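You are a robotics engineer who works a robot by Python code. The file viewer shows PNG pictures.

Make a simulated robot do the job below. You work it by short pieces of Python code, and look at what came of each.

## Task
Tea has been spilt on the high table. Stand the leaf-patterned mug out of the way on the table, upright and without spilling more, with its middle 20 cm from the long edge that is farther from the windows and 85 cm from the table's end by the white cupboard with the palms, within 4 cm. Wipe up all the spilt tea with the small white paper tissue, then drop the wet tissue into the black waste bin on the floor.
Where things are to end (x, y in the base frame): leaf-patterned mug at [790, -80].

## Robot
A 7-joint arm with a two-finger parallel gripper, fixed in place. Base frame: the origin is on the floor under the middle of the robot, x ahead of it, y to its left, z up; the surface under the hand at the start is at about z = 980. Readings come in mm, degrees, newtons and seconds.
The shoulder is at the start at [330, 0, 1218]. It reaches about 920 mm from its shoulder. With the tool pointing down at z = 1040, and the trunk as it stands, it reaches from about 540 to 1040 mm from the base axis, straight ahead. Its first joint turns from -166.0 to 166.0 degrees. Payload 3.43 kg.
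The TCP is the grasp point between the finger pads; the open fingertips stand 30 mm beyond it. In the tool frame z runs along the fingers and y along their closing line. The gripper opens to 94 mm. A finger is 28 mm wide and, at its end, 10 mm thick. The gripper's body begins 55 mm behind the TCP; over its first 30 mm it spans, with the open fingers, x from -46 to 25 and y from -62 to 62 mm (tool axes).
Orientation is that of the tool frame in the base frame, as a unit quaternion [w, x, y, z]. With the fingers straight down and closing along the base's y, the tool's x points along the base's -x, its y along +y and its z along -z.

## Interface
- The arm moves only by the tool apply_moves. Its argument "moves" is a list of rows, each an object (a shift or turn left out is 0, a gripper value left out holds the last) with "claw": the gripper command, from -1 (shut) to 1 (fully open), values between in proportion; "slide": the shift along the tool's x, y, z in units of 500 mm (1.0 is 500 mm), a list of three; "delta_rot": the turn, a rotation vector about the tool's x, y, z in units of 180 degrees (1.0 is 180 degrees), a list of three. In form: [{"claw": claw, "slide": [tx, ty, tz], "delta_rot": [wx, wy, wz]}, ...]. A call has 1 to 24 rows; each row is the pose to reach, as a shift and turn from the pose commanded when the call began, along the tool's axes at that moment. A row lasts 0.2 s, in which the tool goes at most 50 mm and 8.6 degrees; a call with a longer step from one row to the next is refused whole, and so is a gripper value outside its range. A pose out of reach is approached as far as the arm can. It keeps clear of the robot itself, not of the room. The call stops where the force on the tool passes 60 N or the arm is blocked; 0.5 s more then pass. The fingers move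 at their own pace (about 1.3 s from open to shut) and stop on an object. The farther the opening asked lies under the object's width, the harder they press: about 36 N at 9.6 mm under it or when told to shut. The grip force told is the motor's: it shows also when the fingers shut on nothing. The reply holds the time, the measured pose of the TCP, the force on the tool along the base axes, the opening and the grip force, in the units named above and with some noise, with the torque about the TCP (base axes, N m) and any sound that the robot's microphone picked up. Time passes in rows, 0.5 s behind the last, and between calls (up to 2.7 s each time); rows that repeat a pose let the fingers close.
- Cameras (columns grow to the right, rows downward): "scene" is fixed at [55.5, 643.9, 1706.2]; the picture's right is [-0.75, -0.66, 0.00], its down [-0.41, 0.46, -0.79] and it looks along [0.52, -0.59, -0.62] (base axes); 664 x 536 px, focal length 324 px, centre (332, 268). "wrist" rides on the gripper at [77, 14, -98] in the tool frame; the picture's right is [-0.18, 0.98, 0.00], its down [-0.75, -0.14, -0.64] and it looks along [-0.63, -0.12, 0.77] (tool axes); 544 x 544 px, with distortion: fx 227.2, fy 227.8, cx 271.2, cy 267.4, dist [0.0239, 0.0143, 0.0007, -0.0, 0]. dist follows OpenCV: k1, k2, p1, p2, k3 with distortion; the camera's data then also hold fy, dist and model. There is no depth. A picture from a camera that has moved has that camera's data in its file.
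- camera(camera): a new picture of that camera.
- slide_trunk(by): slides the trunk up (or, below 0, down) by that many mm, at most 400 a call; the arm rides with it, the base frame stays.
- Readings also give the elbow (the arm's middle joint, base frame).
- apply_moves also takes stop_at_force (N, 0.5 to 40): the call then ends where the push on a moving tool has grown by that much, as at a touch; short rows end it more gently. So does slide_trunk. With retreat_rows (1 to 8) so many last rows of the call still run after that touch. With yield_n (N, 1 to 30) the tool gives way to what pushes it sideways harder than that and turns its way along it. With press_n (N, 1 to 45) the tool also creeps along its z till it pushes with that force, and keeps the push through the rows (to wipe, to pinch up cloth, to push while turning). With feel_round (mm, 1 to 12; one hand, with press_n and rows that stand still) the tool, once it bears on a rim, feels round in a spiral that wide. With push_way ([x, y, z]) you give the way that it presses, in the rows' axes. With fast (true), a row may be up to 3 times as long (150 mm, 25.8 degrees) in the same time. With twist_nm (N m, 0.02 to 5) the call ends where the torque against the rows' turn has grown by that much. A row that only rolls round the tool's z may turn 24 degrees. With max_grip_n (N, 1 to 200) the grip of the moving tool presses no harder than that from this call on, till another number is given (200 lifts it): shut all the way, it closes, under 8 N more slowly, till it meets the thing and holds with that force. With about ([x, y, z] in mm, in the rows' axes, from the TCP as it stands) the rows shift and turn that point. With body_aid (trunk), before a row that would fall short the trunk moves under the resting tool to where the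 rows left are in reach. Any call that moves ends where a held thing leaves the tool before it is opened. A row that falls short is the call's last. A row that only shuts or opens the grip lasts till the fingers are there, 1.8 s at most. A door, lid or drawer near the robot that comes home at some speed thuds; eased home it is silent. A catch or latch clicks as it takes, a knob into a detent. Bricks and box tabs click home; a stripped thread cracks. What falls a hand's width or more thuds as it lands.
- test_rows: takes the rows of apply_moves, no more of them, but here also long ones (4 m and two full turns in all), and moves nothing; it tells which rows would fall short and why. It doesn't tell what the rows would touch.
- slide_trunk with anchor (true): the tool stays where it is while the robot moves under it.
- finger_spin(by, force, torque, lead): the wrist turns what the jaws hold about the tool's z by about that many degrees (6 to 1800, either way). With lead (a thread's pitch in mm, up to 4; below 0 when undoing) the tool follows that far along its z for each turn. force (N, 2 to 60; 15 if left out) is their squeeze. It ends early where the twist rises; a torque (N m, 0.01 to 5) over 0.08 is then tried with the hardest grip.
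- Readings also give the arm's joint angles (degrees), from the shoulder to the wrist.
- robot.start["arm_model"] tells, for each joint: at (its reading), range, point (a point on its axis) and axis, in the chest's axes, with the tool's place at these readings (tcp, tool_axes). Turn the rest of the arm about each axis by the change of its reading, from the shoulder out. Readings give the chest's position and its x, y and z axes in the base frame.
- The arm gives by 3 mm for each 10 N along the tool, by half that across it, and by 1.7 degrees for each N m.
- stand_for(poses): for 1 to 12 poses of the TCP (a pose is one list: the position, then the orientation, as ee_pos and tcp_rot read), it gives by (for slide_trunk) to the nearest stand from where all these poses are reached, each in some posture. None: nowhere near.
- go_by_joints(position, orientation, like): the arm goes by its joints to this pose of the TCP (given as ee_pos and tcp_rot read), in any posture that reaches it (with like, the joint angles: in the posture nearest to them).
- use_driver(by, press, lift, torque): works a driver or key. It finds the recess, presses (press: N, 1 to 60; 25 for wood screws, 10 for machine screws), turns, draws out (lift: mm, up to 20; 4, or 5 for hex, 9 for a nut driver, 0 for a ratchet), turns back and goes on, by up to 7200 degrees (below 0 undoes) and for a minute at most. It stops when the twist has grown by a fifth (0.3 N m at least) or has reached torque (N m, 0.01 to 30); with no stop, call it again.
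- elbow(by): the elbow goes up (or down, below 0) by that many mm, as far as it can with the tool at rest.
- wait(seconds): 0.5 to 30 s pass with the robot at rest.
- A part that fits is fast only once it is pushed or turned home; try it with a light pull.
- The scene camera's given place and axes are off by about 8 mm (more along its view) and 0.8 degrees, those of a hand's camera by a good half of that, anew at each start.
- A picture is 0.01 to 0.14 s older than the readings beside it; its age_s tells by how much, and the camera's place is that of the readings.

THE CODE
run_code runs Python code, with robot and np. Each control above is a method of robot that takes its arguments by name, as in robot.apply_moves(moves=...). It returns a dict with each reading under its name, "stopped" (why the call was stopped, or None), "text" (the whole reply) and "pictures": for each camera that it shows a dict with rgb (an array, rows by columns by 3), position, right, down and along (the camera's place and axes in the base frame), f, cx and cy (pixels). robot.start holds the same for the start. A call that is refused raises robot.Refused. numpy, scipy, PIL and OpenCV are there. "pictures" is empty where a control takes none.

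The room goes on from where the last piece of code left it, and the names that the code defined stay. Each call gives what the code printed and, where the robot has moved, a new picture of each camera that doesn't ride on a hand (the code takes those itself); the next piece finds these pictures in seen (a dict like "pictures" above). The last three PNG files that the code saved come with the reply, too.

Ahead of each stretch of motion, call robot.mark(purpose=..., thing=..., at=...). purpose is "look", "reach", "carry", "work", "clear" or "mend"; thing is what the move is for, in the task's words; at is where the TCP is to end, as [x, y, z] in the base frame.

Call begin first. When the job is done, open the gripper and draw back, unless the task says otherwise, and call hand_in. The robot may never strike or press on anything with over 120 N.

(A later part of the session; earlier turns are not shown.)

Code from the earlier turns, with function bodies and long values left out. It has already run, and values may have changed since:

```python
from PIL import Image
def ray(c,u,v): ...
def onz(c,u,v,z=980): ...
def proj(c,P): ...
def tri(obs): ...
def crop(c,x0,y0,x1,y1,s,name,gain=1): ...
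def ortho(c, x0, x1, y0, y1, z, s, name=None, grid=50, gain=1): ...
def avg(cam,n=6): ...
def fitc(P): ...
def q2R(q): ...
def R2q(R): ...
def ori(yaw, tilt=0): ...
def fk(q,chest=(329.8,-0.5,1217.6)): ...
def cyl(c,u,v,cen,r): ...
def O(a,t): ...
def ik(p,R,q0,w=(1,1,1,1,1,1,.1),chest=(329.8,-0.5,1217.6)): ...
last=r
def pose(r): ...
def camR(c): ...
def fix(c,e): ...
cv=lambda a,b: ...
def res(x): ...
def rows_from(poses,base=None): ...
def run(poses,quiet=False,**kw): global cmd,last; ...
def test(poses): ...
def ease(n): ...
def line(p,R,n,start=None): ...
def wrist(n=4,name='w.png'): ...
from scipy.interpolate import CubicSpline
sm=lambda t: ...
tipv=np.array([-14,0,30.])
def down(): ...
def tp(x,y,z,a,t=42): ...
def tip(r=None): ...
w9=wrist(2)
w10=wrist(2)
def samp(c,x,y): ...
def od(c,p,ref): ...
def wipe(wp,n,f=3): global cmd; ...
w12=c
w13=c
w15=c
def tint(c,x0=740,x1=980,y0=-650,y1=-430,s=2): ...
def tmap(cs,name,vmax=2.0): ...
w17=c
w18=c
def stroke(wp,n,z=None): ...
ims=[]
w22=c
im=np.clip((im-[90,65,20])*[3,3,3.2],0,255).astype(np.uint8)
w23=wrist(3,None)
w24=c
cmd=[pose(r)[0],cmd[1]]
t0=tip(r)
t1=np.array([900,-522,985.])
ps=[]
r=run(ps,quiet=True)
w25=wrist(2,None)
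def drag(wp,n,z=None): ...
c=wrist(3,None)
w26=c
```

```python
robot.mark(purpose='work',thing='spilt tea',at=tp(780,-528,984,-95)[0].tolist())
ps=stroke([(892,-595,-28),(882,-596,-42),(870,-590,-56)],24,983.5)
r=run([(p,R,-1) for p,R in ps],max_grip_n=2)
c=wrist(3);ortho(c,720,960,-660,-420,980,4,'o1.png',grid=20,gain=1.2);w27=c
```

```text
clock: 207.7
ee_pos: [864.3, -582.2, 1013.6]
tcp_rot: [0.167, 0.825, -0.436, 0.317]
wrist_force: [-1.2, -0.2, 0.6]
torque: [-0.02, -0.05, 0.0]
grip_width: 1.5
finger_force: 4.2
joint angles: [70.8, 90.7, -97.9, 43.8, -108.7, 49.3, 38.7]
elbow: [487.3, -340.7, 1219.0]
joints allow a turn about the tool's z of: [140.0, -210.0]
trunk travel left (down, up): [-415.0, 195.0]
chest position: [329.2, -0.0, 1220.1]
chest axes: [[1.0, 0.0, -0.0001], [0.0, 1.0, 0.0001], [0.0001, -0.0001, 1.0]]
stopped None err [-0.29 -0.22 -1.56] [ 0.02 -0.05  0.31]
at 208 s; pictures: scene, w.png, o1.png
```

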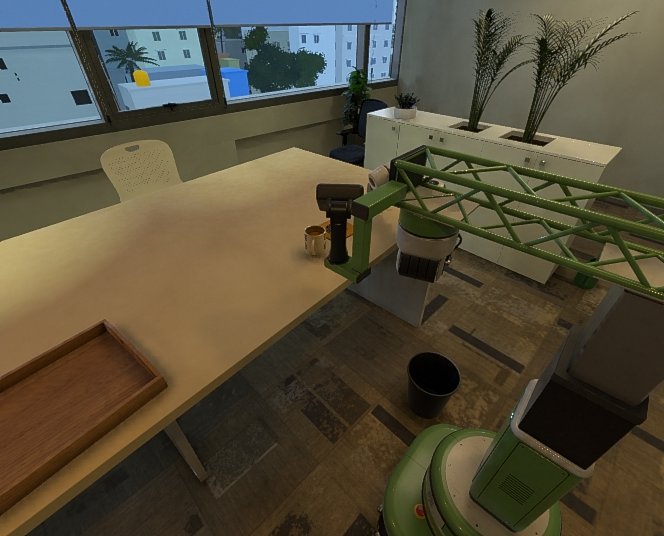

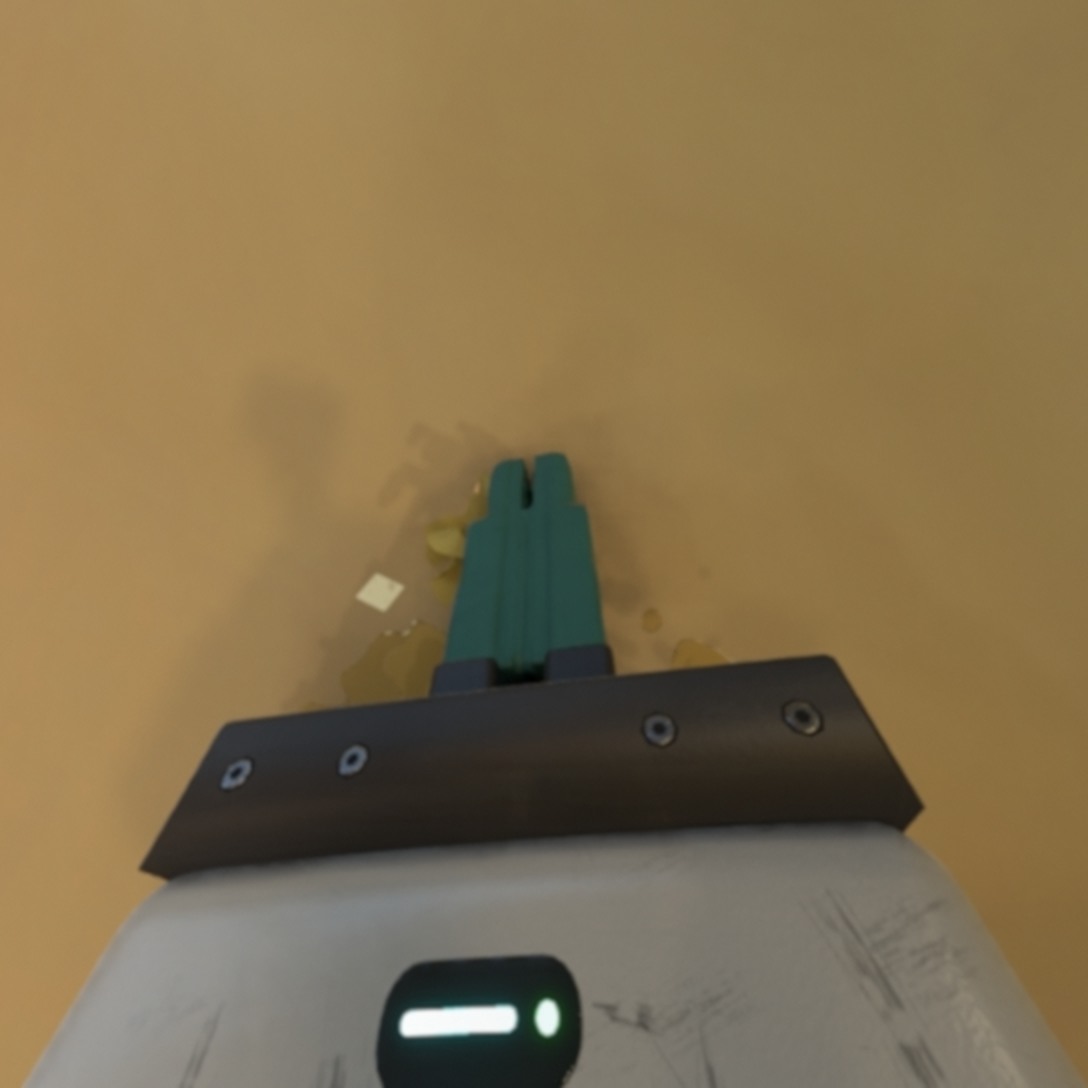

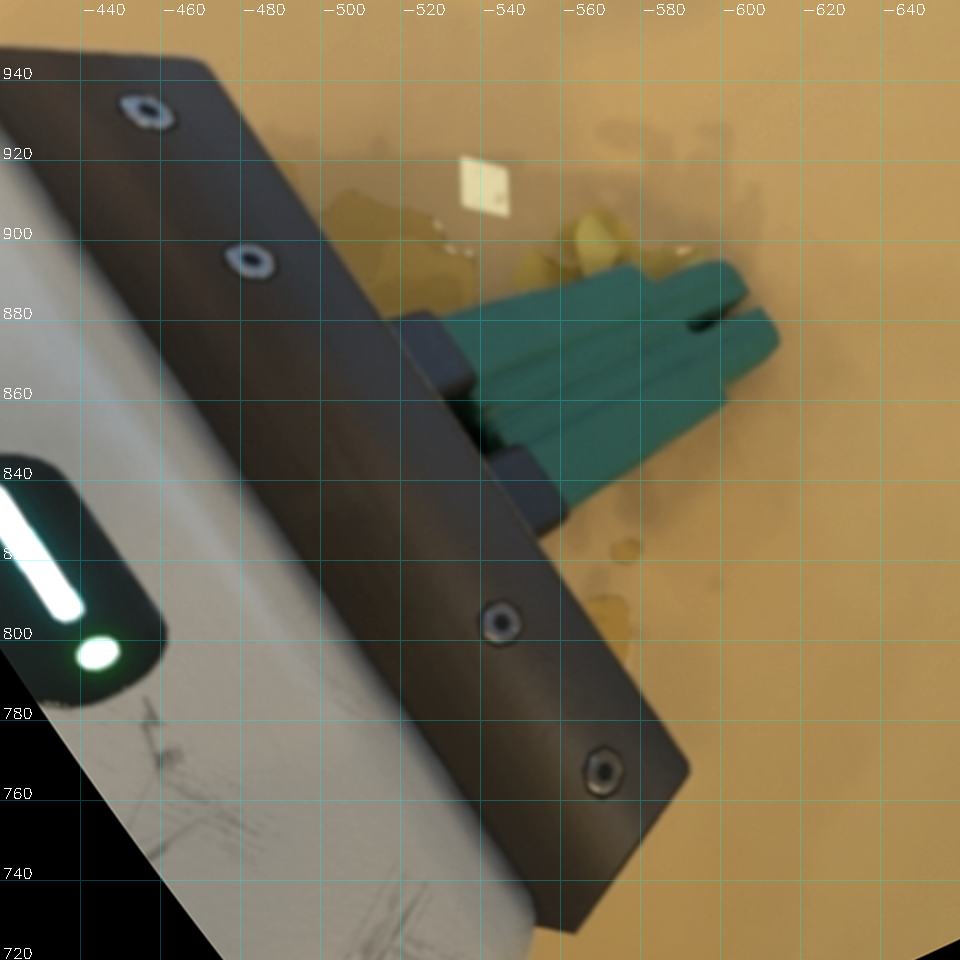

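```python
r=robot.wait(seconds=20);print(r['finger_force'],r['grip_width'])
w28=wrist(3,None)
drag([(870,-590,-56),(856,-572,-72),(845,-560,-85)],24,983.5)
drag([(845,-560,-85),(828,-548,-95),(810,-540,-98)],24,983.5)
c=wrist(3);ortho(c,720,960,-660,-420,980,4,'o1.png',grid=20,gain=1.2);w29=c
tmap([w27,w28,w29],'t.png')
```

```text
4.1 1.5
stopped None err [ 0.84 -0.13 -0.56] [-0.23 -0.01  0.21]
232.8 [ 845.88 -560.26  982.98] [-0.4, -0.4, -0.4] 1.5
stopped None err [-0.65  0.02  1.84] [-0.12 -0.2   0.  ]
237.9 [ 809.46 -540.04  985.35] [0.4, 0.0, -0.6] 1.5
bg 1.48 vol 616 area 1341
bg 1.48 vol 566 area 1252
bg 1.50 vol 2268 area 3741
at 238 s; pictures: scene, w.png, o1.png, t.png
```

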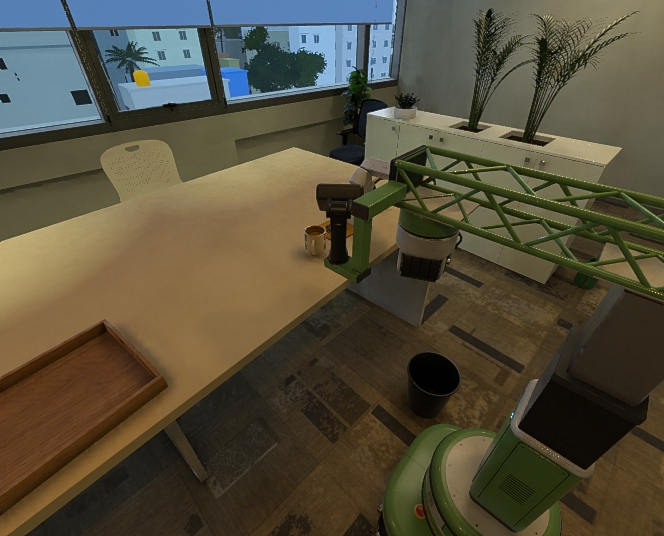

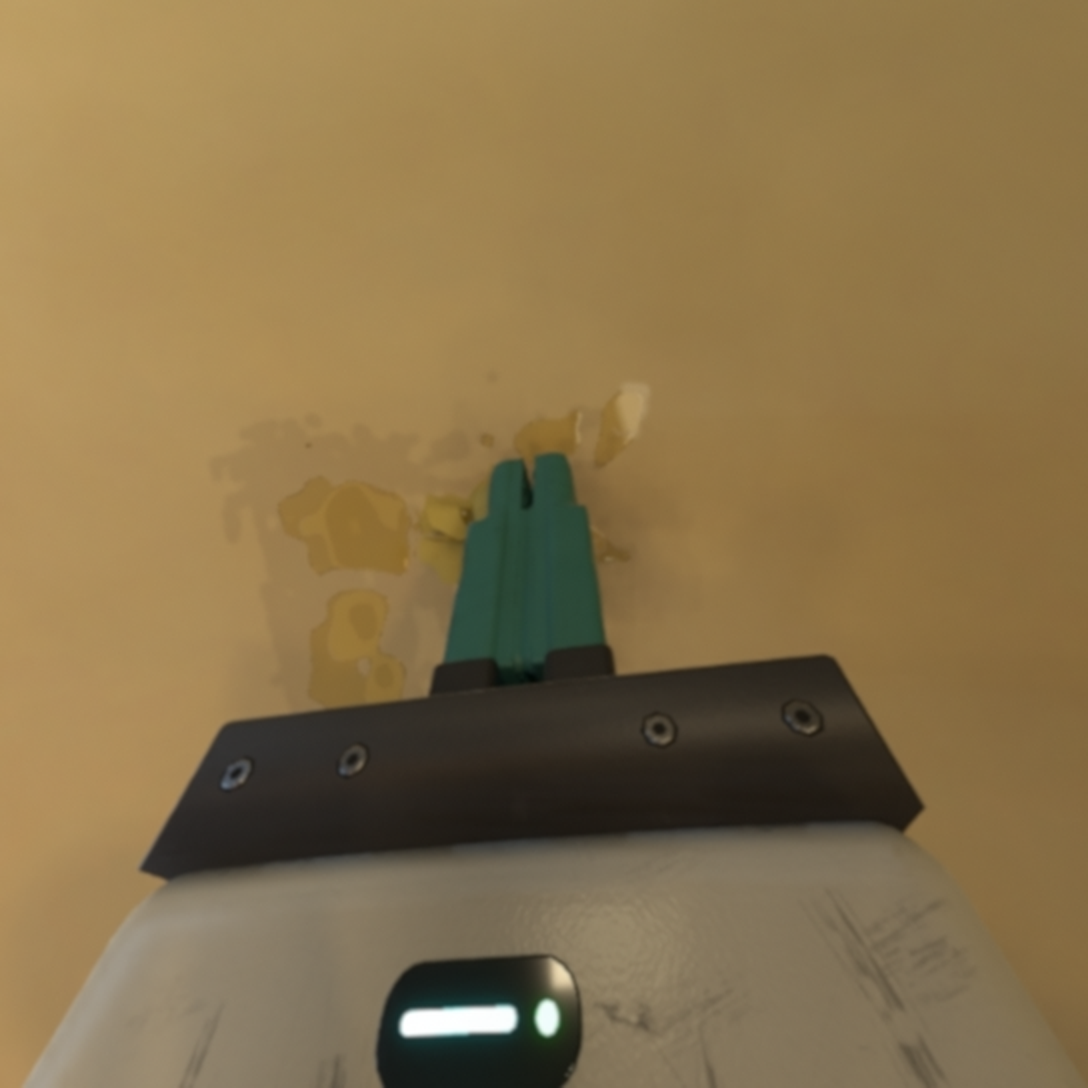

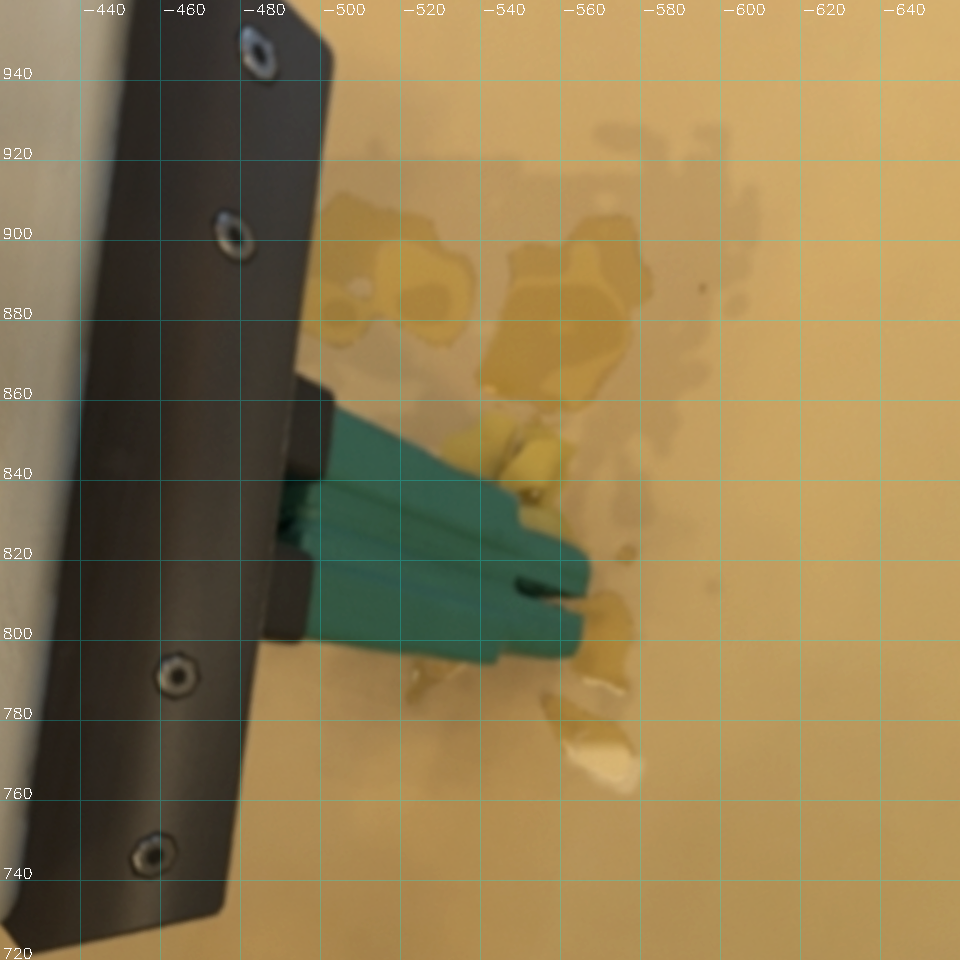

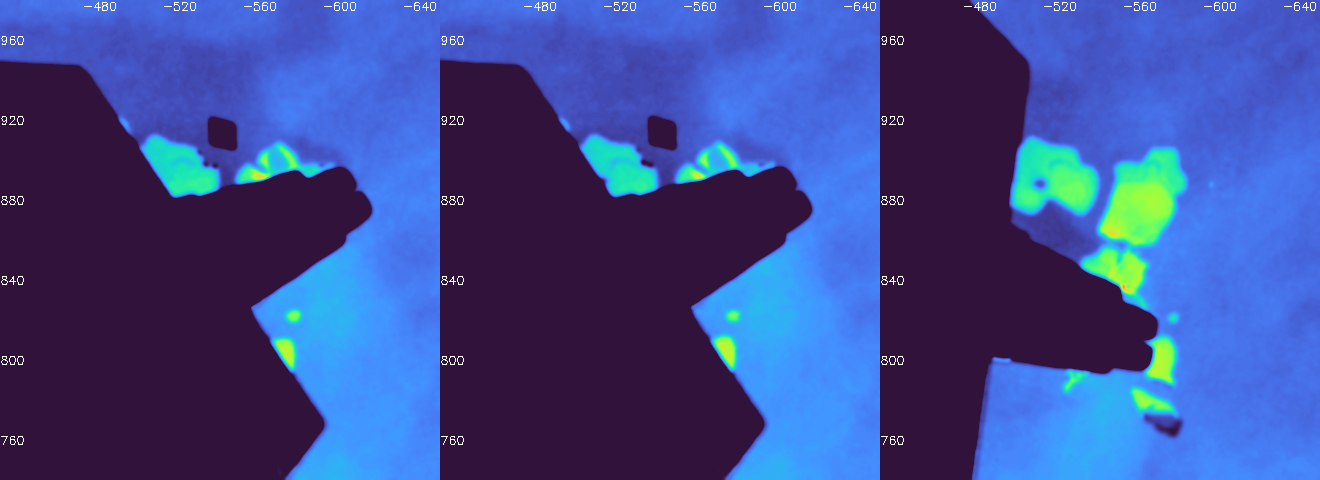

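```python
robot.mark(purpose='mend',thing='small white paper tissue',at=tp(828,-535,1020,-80)[0].tolist())
t0=tip()
ps=[(*tp(810,-540,983.5,-98),-0.7)]
for s in ease(6):
    ps.append((*tp(810+18*s**2,-540+8*s,983.5+38*s,-98+18*s**2,42-6*s),-0.7 if s<0.6 else 0.1))
r=run(ps)
c=wrist(6);ortho(c,770,900,-610,-480,986,8,'o1.png',grid=10,gain=1.3);w30=c
```

```text
clock: 240.2
ee_pos: [827.6, -525.4, 1054.5]
tcp_rot: [0.201, 0.73, -0.609, 0.238]
wrist_force: [1.1, 0.9, -0.3]
torque: [-0.02, 0.02, 0.01]
grip_width: 51.8
finger_force: 0.0
joint angles: [70.6, 99.0, -100.8, 56.3, -110.7, 71.9, 70.8]
elbow: [486.3, -334.3, 1270.5]
joints allow a turn about the tool's z of: [100.0, -240.0]
trunk travel left (down, up): [-415.0, 195.0]
chest position: [329.2, 0.1, 1220.1]
chest axes: [[1.0, 0.0, -0.0002], [0.0, 1.0, 0.0001], [0.0002, -0.0001, 1.0]]
stopped None err [0.7  0.39 0.5 ] [-0.32  0.15  0.26]
at 240 s; pictures: scene, w.png, o1.png
```

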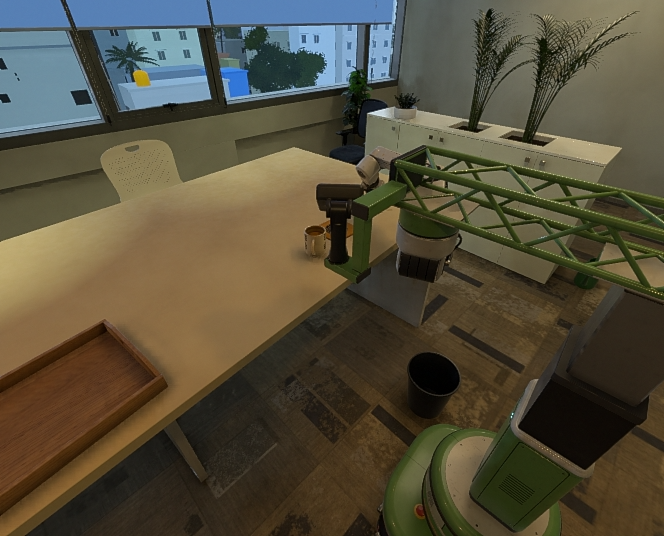

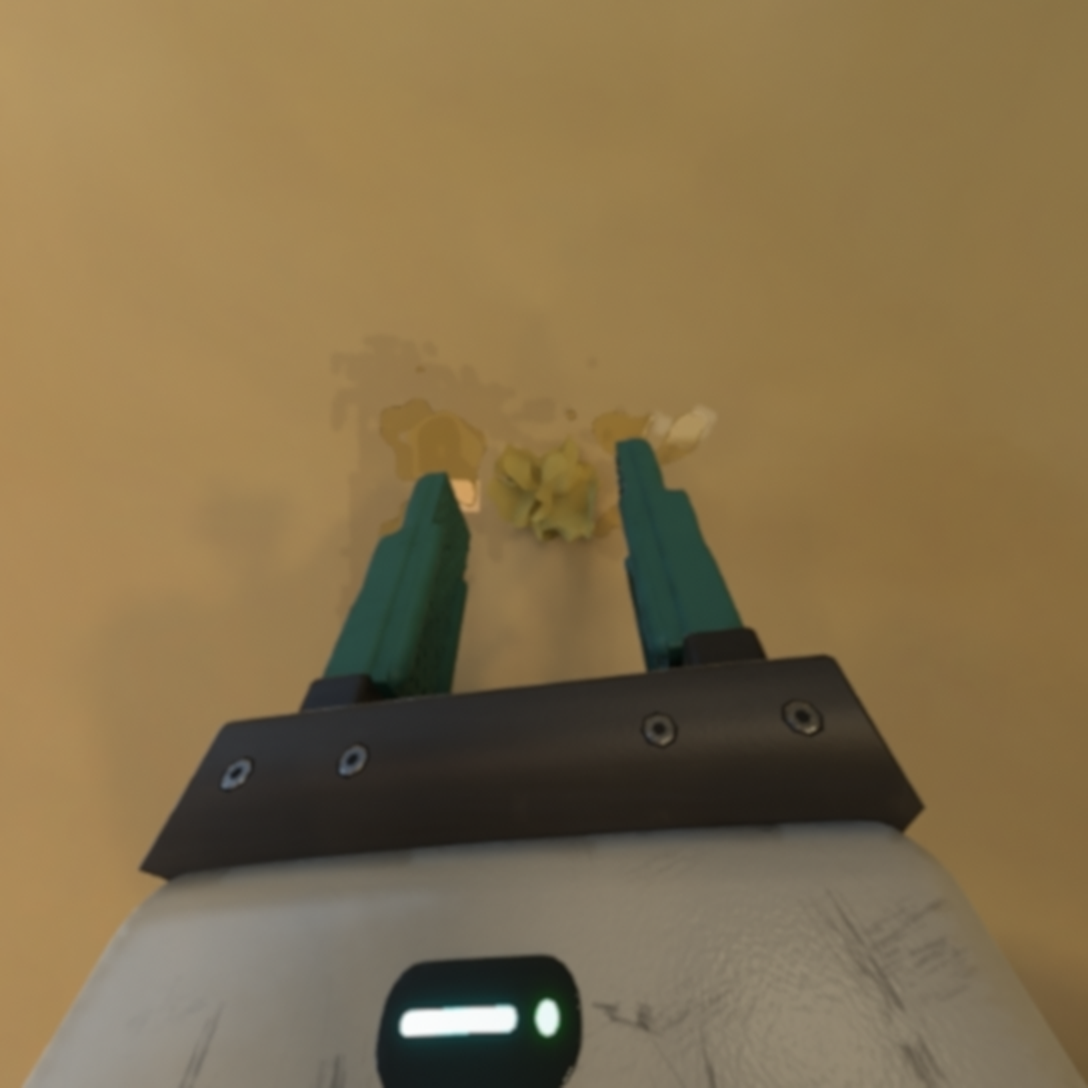

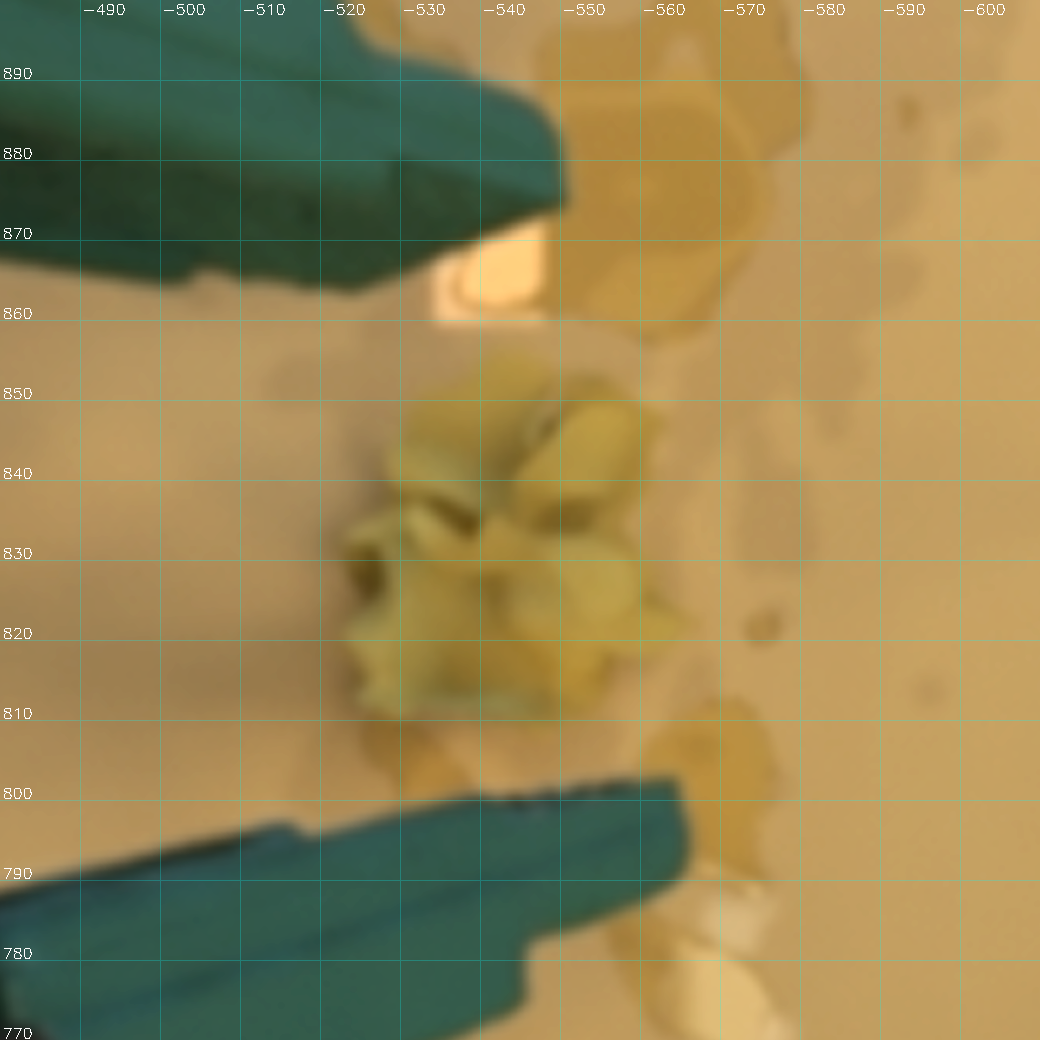

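```python
robot.mark(purpose='mend',thing='small white paper tissue',at=tp(843,-552,983.5,-45,25)[0].tolist())
t0=cmd[0]+cmd[1].apply(tipv)
t1=np.array([843,-552,983.5])
ps=[]
for i,t in enumerate(np.arange(1,11)/10):
    s=sm(t/0.75);sz=sm((t-0.3)/0.7)
    ps.append((*tp(*(t0+(t1-t0)*s)[:2],t0[2]+(t1[2]-t0[2])*sz,-80+35*s,36-11*s),-0.6))
test(ps)
r=run(ps,quiet=True);print(tip(),r['wrist_force'],r['grip_width'])
c=wrist(3,None);ortho(c,770,900,-610,-480,986,7,'o0.png',grid=10,gain=1.3)
r=run([(cmd[0],cmd[1],-1)],quiet=True,max_grip_n=4);print(tip(),r['wrist_force'],r['grip_width'],r['finger_force'])
c=wrist(3,None);ortho(c,770,900,-610,-480,986,7,'o1.png',grid=10,gain=1.3)
```

```text
every row is in reach
stopped None err [-0.01 -1.39 -0.81] [0.01 0.11 0.05]
[ 842.93 -553.39  982.69] [0.5, 0.4, -0.9] 18.7
stopped None err [-0.71 -0.39  0.79] [-0.    0.15  0.2 ]
[ 842.21 -552.4   984.29] [-0.9, -0.8, -0.3] 1.5 35.9
at 245 s; pictures: scene, o0.png, o1.png
```

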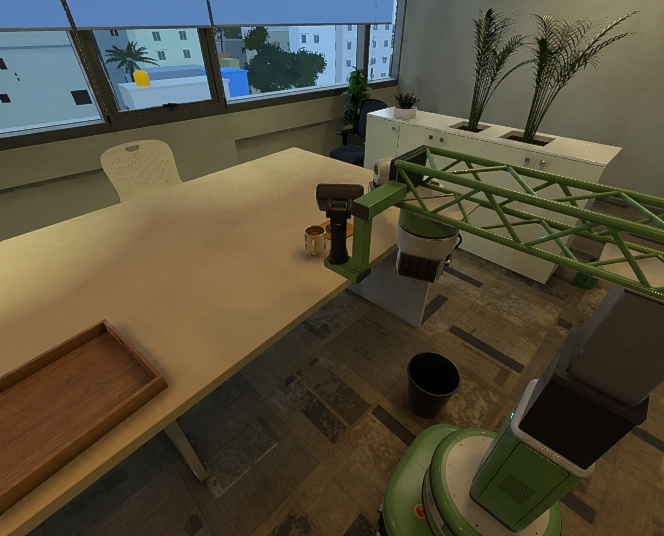

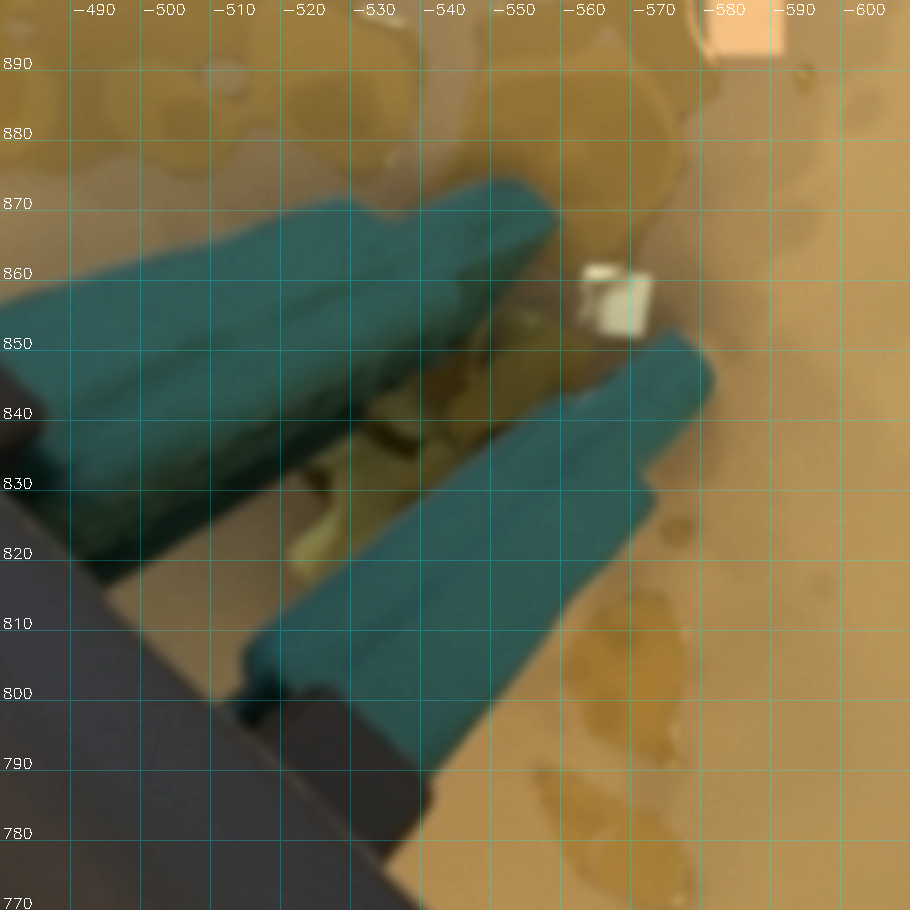

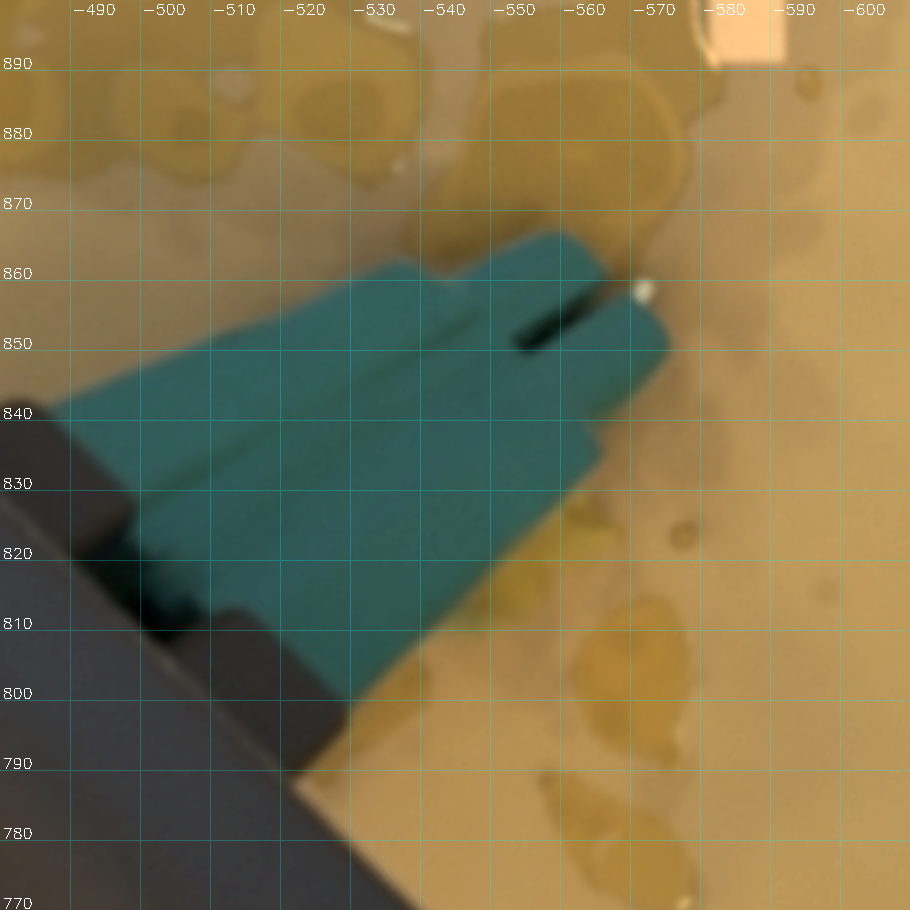

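```python
robot.mark(purpose='work',thing='spilt tea',at=tp(880,-500,1050,-30,25)[0].tolist())
t0=cmd[0]+cmd[1].apply(tipv)
t1=np.array([880,-505,1050.])
ps=[]
for s in ease(10):
    ps.append((*tp(*(t0+(t1-t0)*s**1.3)[:2],t0[2]+(t1[2]-t0[2])*s,-45+10*s,25),-1))
r=run(ps,quiet=True,max_grip_n=4);print(tip(),r['wrist_force'],r['grip_width'],r['finger_force'])
c=wrist(3);ortho(c,720,960,-660,-420,980,4,'o1.png',grid=20,gain=1.2);w31=c
```

```text
stopped None err [-0.61 -0.09 -1.61] [-0.25  0.24 -0.13]
[ 879.25 -505.24 1048.39] [-0.8, -0.6, 0.2] 1.5 4.6
at 248 s; pictures: scene, w.png, o1.png
```

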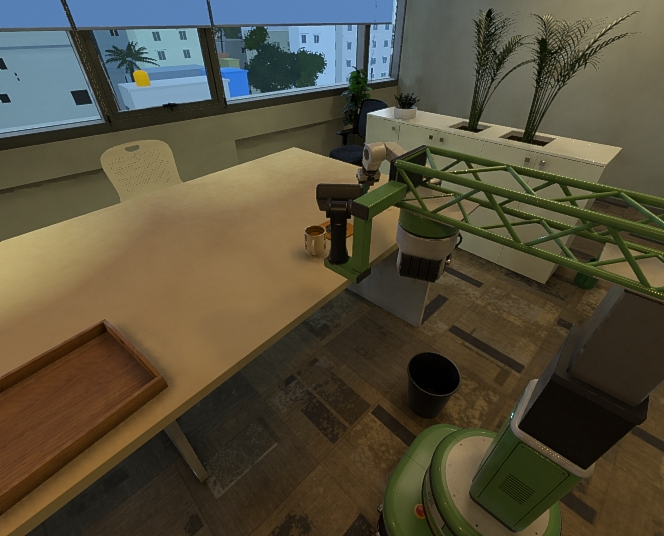

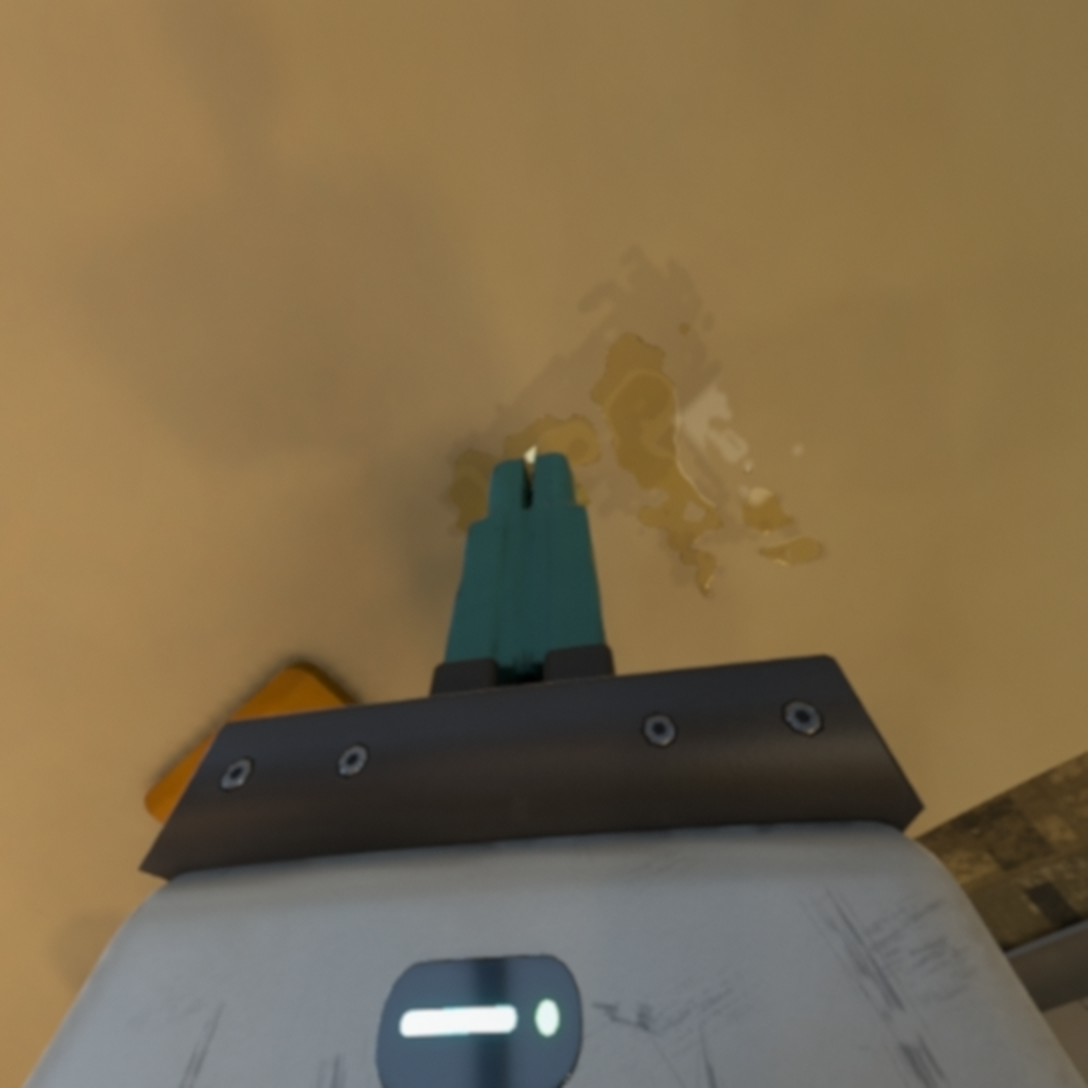

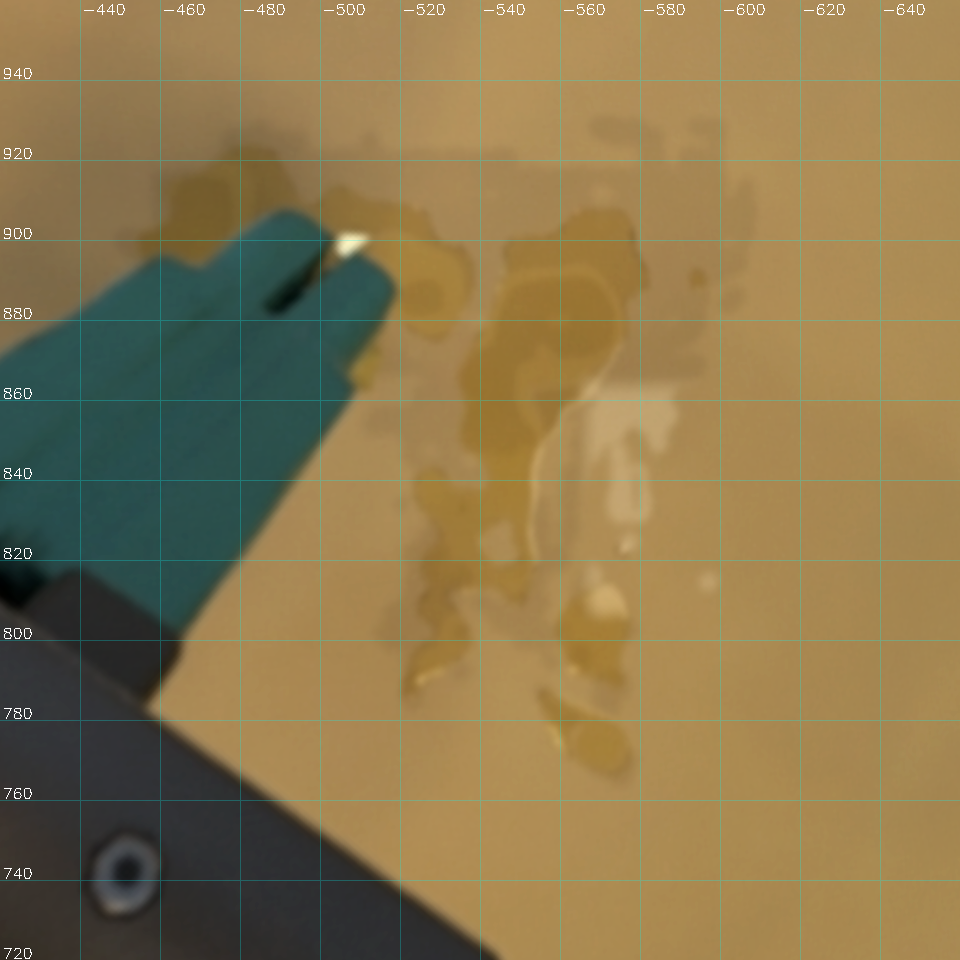

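```python
robot.mark(purpose='work',thing='spilt tea',at=tp(893,-505,985,-80,38)[0].tolist())
wp=np.array([[880,-505,1050,-35,25],[884,-548,1052,-50,34],[886,-578,1038,-62,39],[883,-566,1008,-68,39],[882,-542,985,-72,38]],float)
f=CubicSpline([0,1,2,2.9,3.8],wp,bc_type='clamped')
ps=[tp(*f(s)) for s in np.linspace(0,3.8,19)[1:]]
test(ps)
r=run(ps,quiet=True);print(tip(),r['wrist_force'],r['grip_width'],r['finger_force'])
c=wrist(3,None);ortho(c,720,960,-660,-420,980,4,'o0.png',grid=20,gain=1.2);w32=c
r=robot.wait(seconds=5)
drag([(882,-542,-72,38),(886,-520,-78,38),(893,-498,-82,38)],24,984)
c=wrist(3,None);ortho(c,720,960,-660,-420,980,4,'o1.png',grid=20,gain=1.2);w33=c
tmap([w31,w32,w33],'t.png')
```

```text
every row is in reach
stopped None err [-0.2  -1.87 -0.36] [-0.39  0.12  0.27]
[ 881.76 -544.08  984.68] [0.5, 0.5, 0.0] 1.5 4.3
stopped None err [-0.96 -0.37  0.04] [0.1  0.04 0.05]
262.3 [ 892.02 -498.31  984.03] [0.4, 0.4, 0.1] 1.4
bg 1.55 vol 2839 area 4625
bg 1.54 vol 2040 area 2900
bg 1.53 vol 1424 area 2334
at 262 s; pictures: scene, o0.png, o1.png, t.png
```

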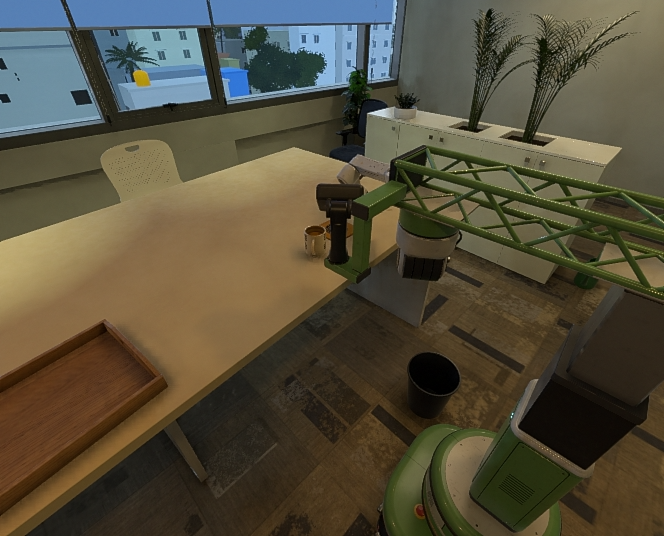

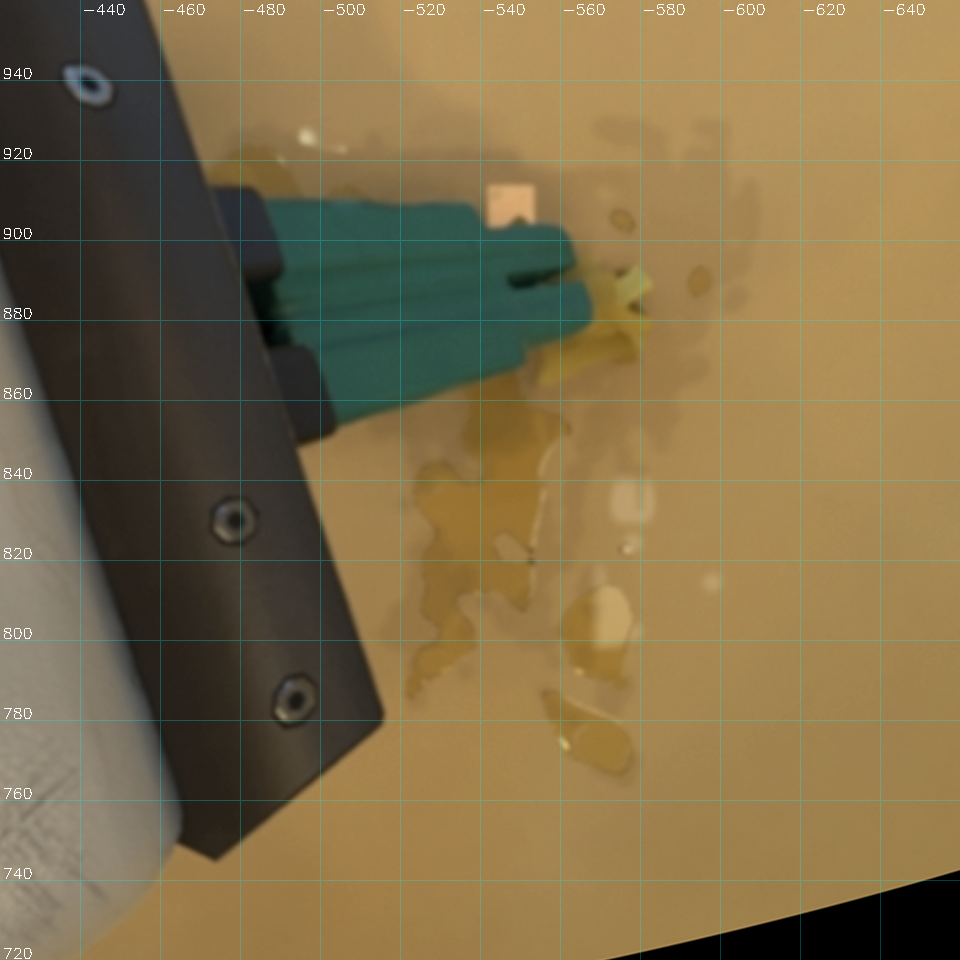

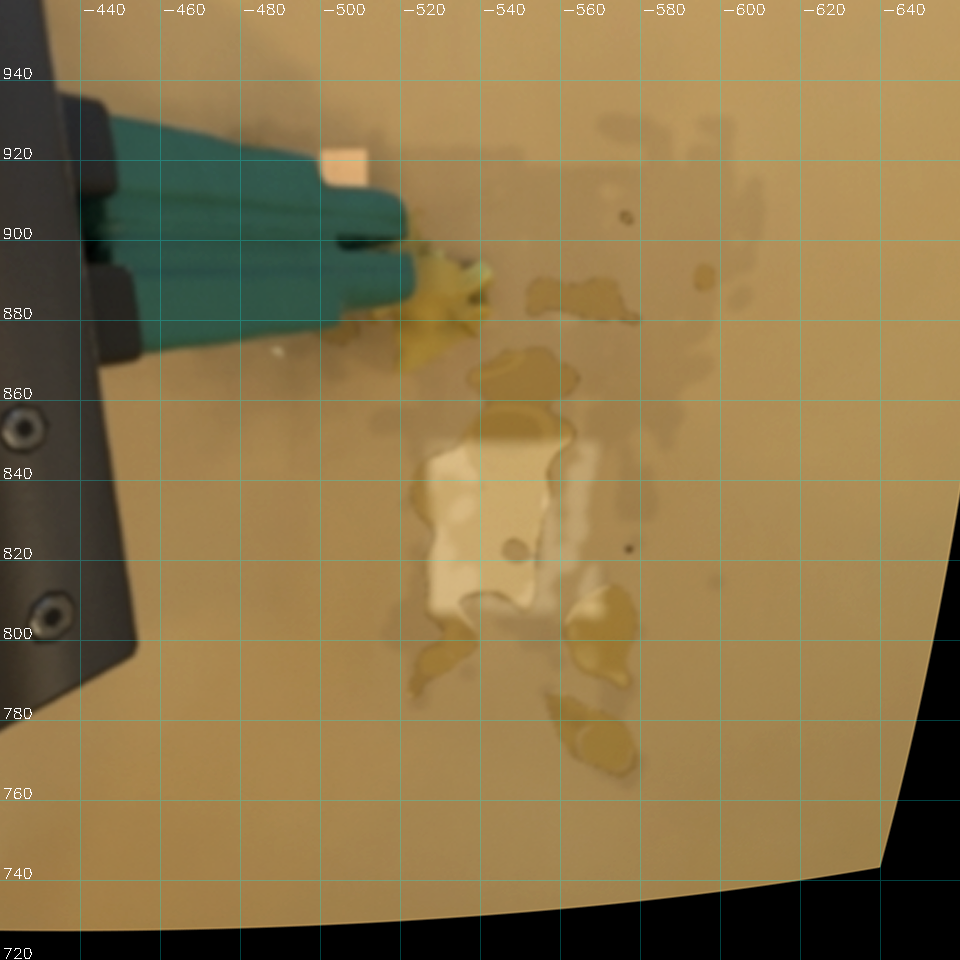

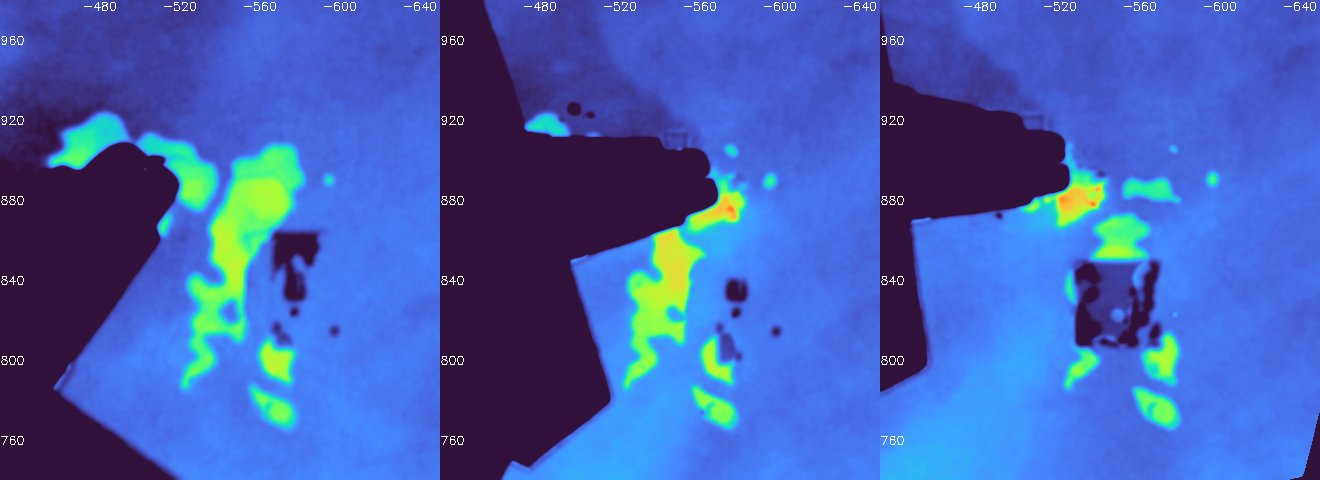

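```python
robot.mark(purpose='work',thing='spilt tea',at=tp(910,-440,984,-82,38)[0].tolist())
drag([(893,-498,-82,38),(904,-470,-82,38),(910,-442,-82,38)],24,984)
c=wrist(3,None);ortho(c,720,960,-660,-420,980,4,'o1.png',grid=20,gain=1.2);w34=c
tmap([w31,w33,w34],'t.png')
```

```text
stopped None err [-1.16 -1.17  0.24] [0.1  0.04 0.05]
267.6 [ 908.82 -443.11  984.23] [0.4, -0.9, 0.7] 1.5
bg 1.55 vol 2839 area 4625
bg 1.53 vol 1424 area 2334
bg 1.53 vol 3387 area 5324
at 268 s; pictures: scene, o1.png, t.png
```

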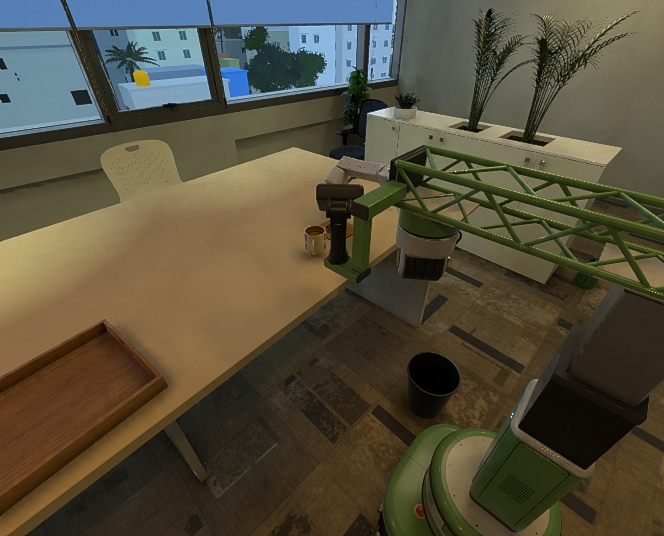

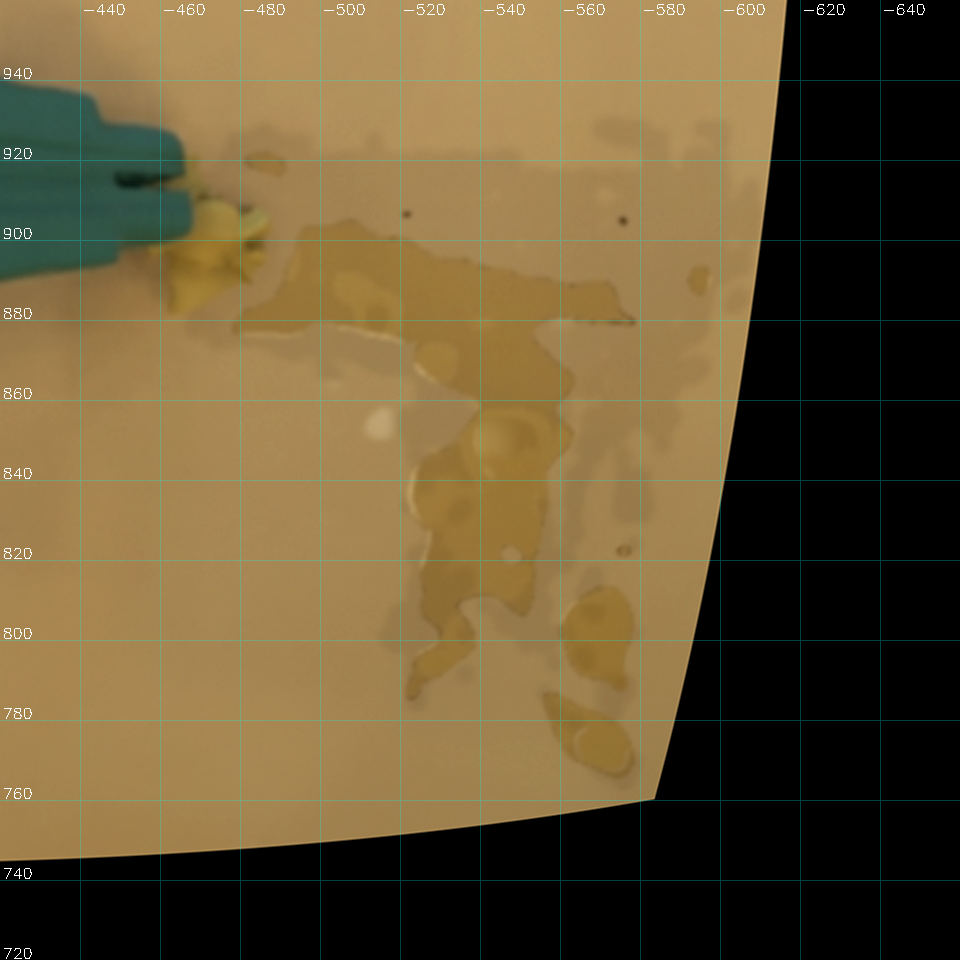

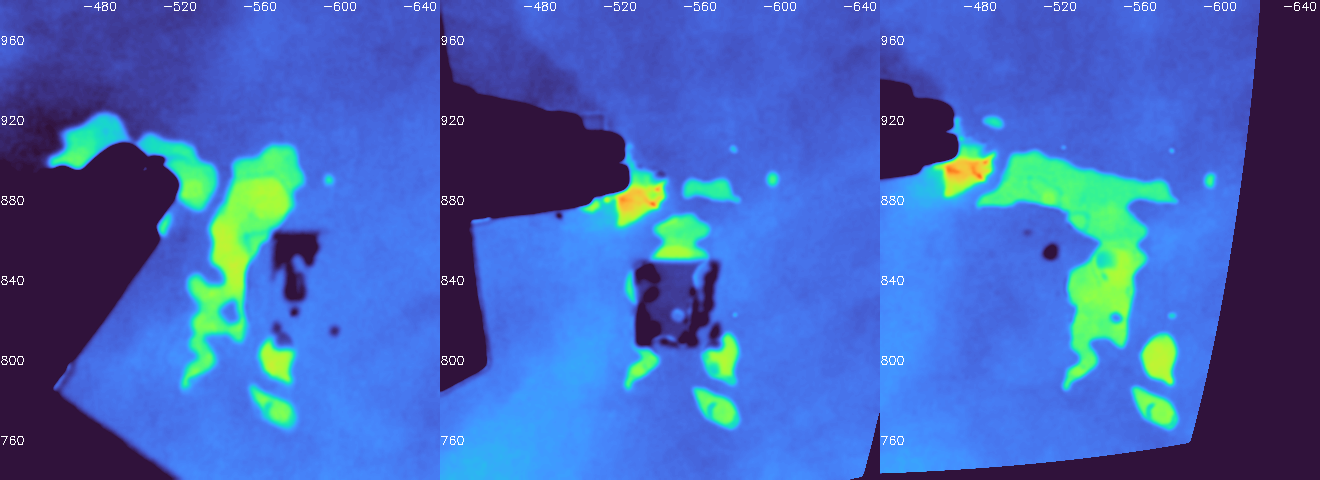

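```python
robot.mark(purpose='work',thing='spilt tea',at=tp(845,-565,984,-85,30)[0].tolist())
def spl(wp,ts,n):
    f=CubicSpline(ts,np.array(wp,float),bc_type='clamped')
    return [tp(*f(s)) for s in np.linspace(0,ts[-1],n+1)[1:]]
ps=spl([[910,-442,984,-82,38],[895,-462,1035,-83,36],[810,-540,1050,-88,30],[768,-572,1035,-90,26],[778,-572,1006,-90,26],[803,-572,984,-90,26]],[0,1,2,3,3.7,4.6],22)
test(ps)
r=run(ps,quiet=True);print(tip(),r['wrist_force'],r['grip_width'],r['finger_force'])
c=wrist(3,None);ortho(c,720,960,-660,-420,980,4,'o0.png',grid=20,gain=1.2);w35=c
drag([(803,-572,-90,26),(825,-570,-80,28),(848,-562,-65,30)],24,984)
c=wrist(3,None);ortho(c,720,960,-660,-420,980,4,'o1.png',grid=20,gain=1.2);w36=c
tmap([w34,w35,w36],'t.png')
```

```text
every row is in reach
stopped None err [-0.1  -0.57  0.8 ] [-0.07 -0.01  0.33]
[ 802.91 -572.61  984.8 ] [-0.2, -0.1, -0.4] 1.4 4.9
stopped None err [-0.38 -1.31  1.02] [-0.33 -0.    0.19]
277.6 [ 847.63 -563.49  985.03] [-0.2, -0.2, -0.2] 1.4
bg 1.53 vol 3387 area 5324
bg 1.48 vol 1514 area 2969
bg 1.50 vol 2248 area 3965
at 278 s; pictures: scene, o0.png, o1.png, t.png
```

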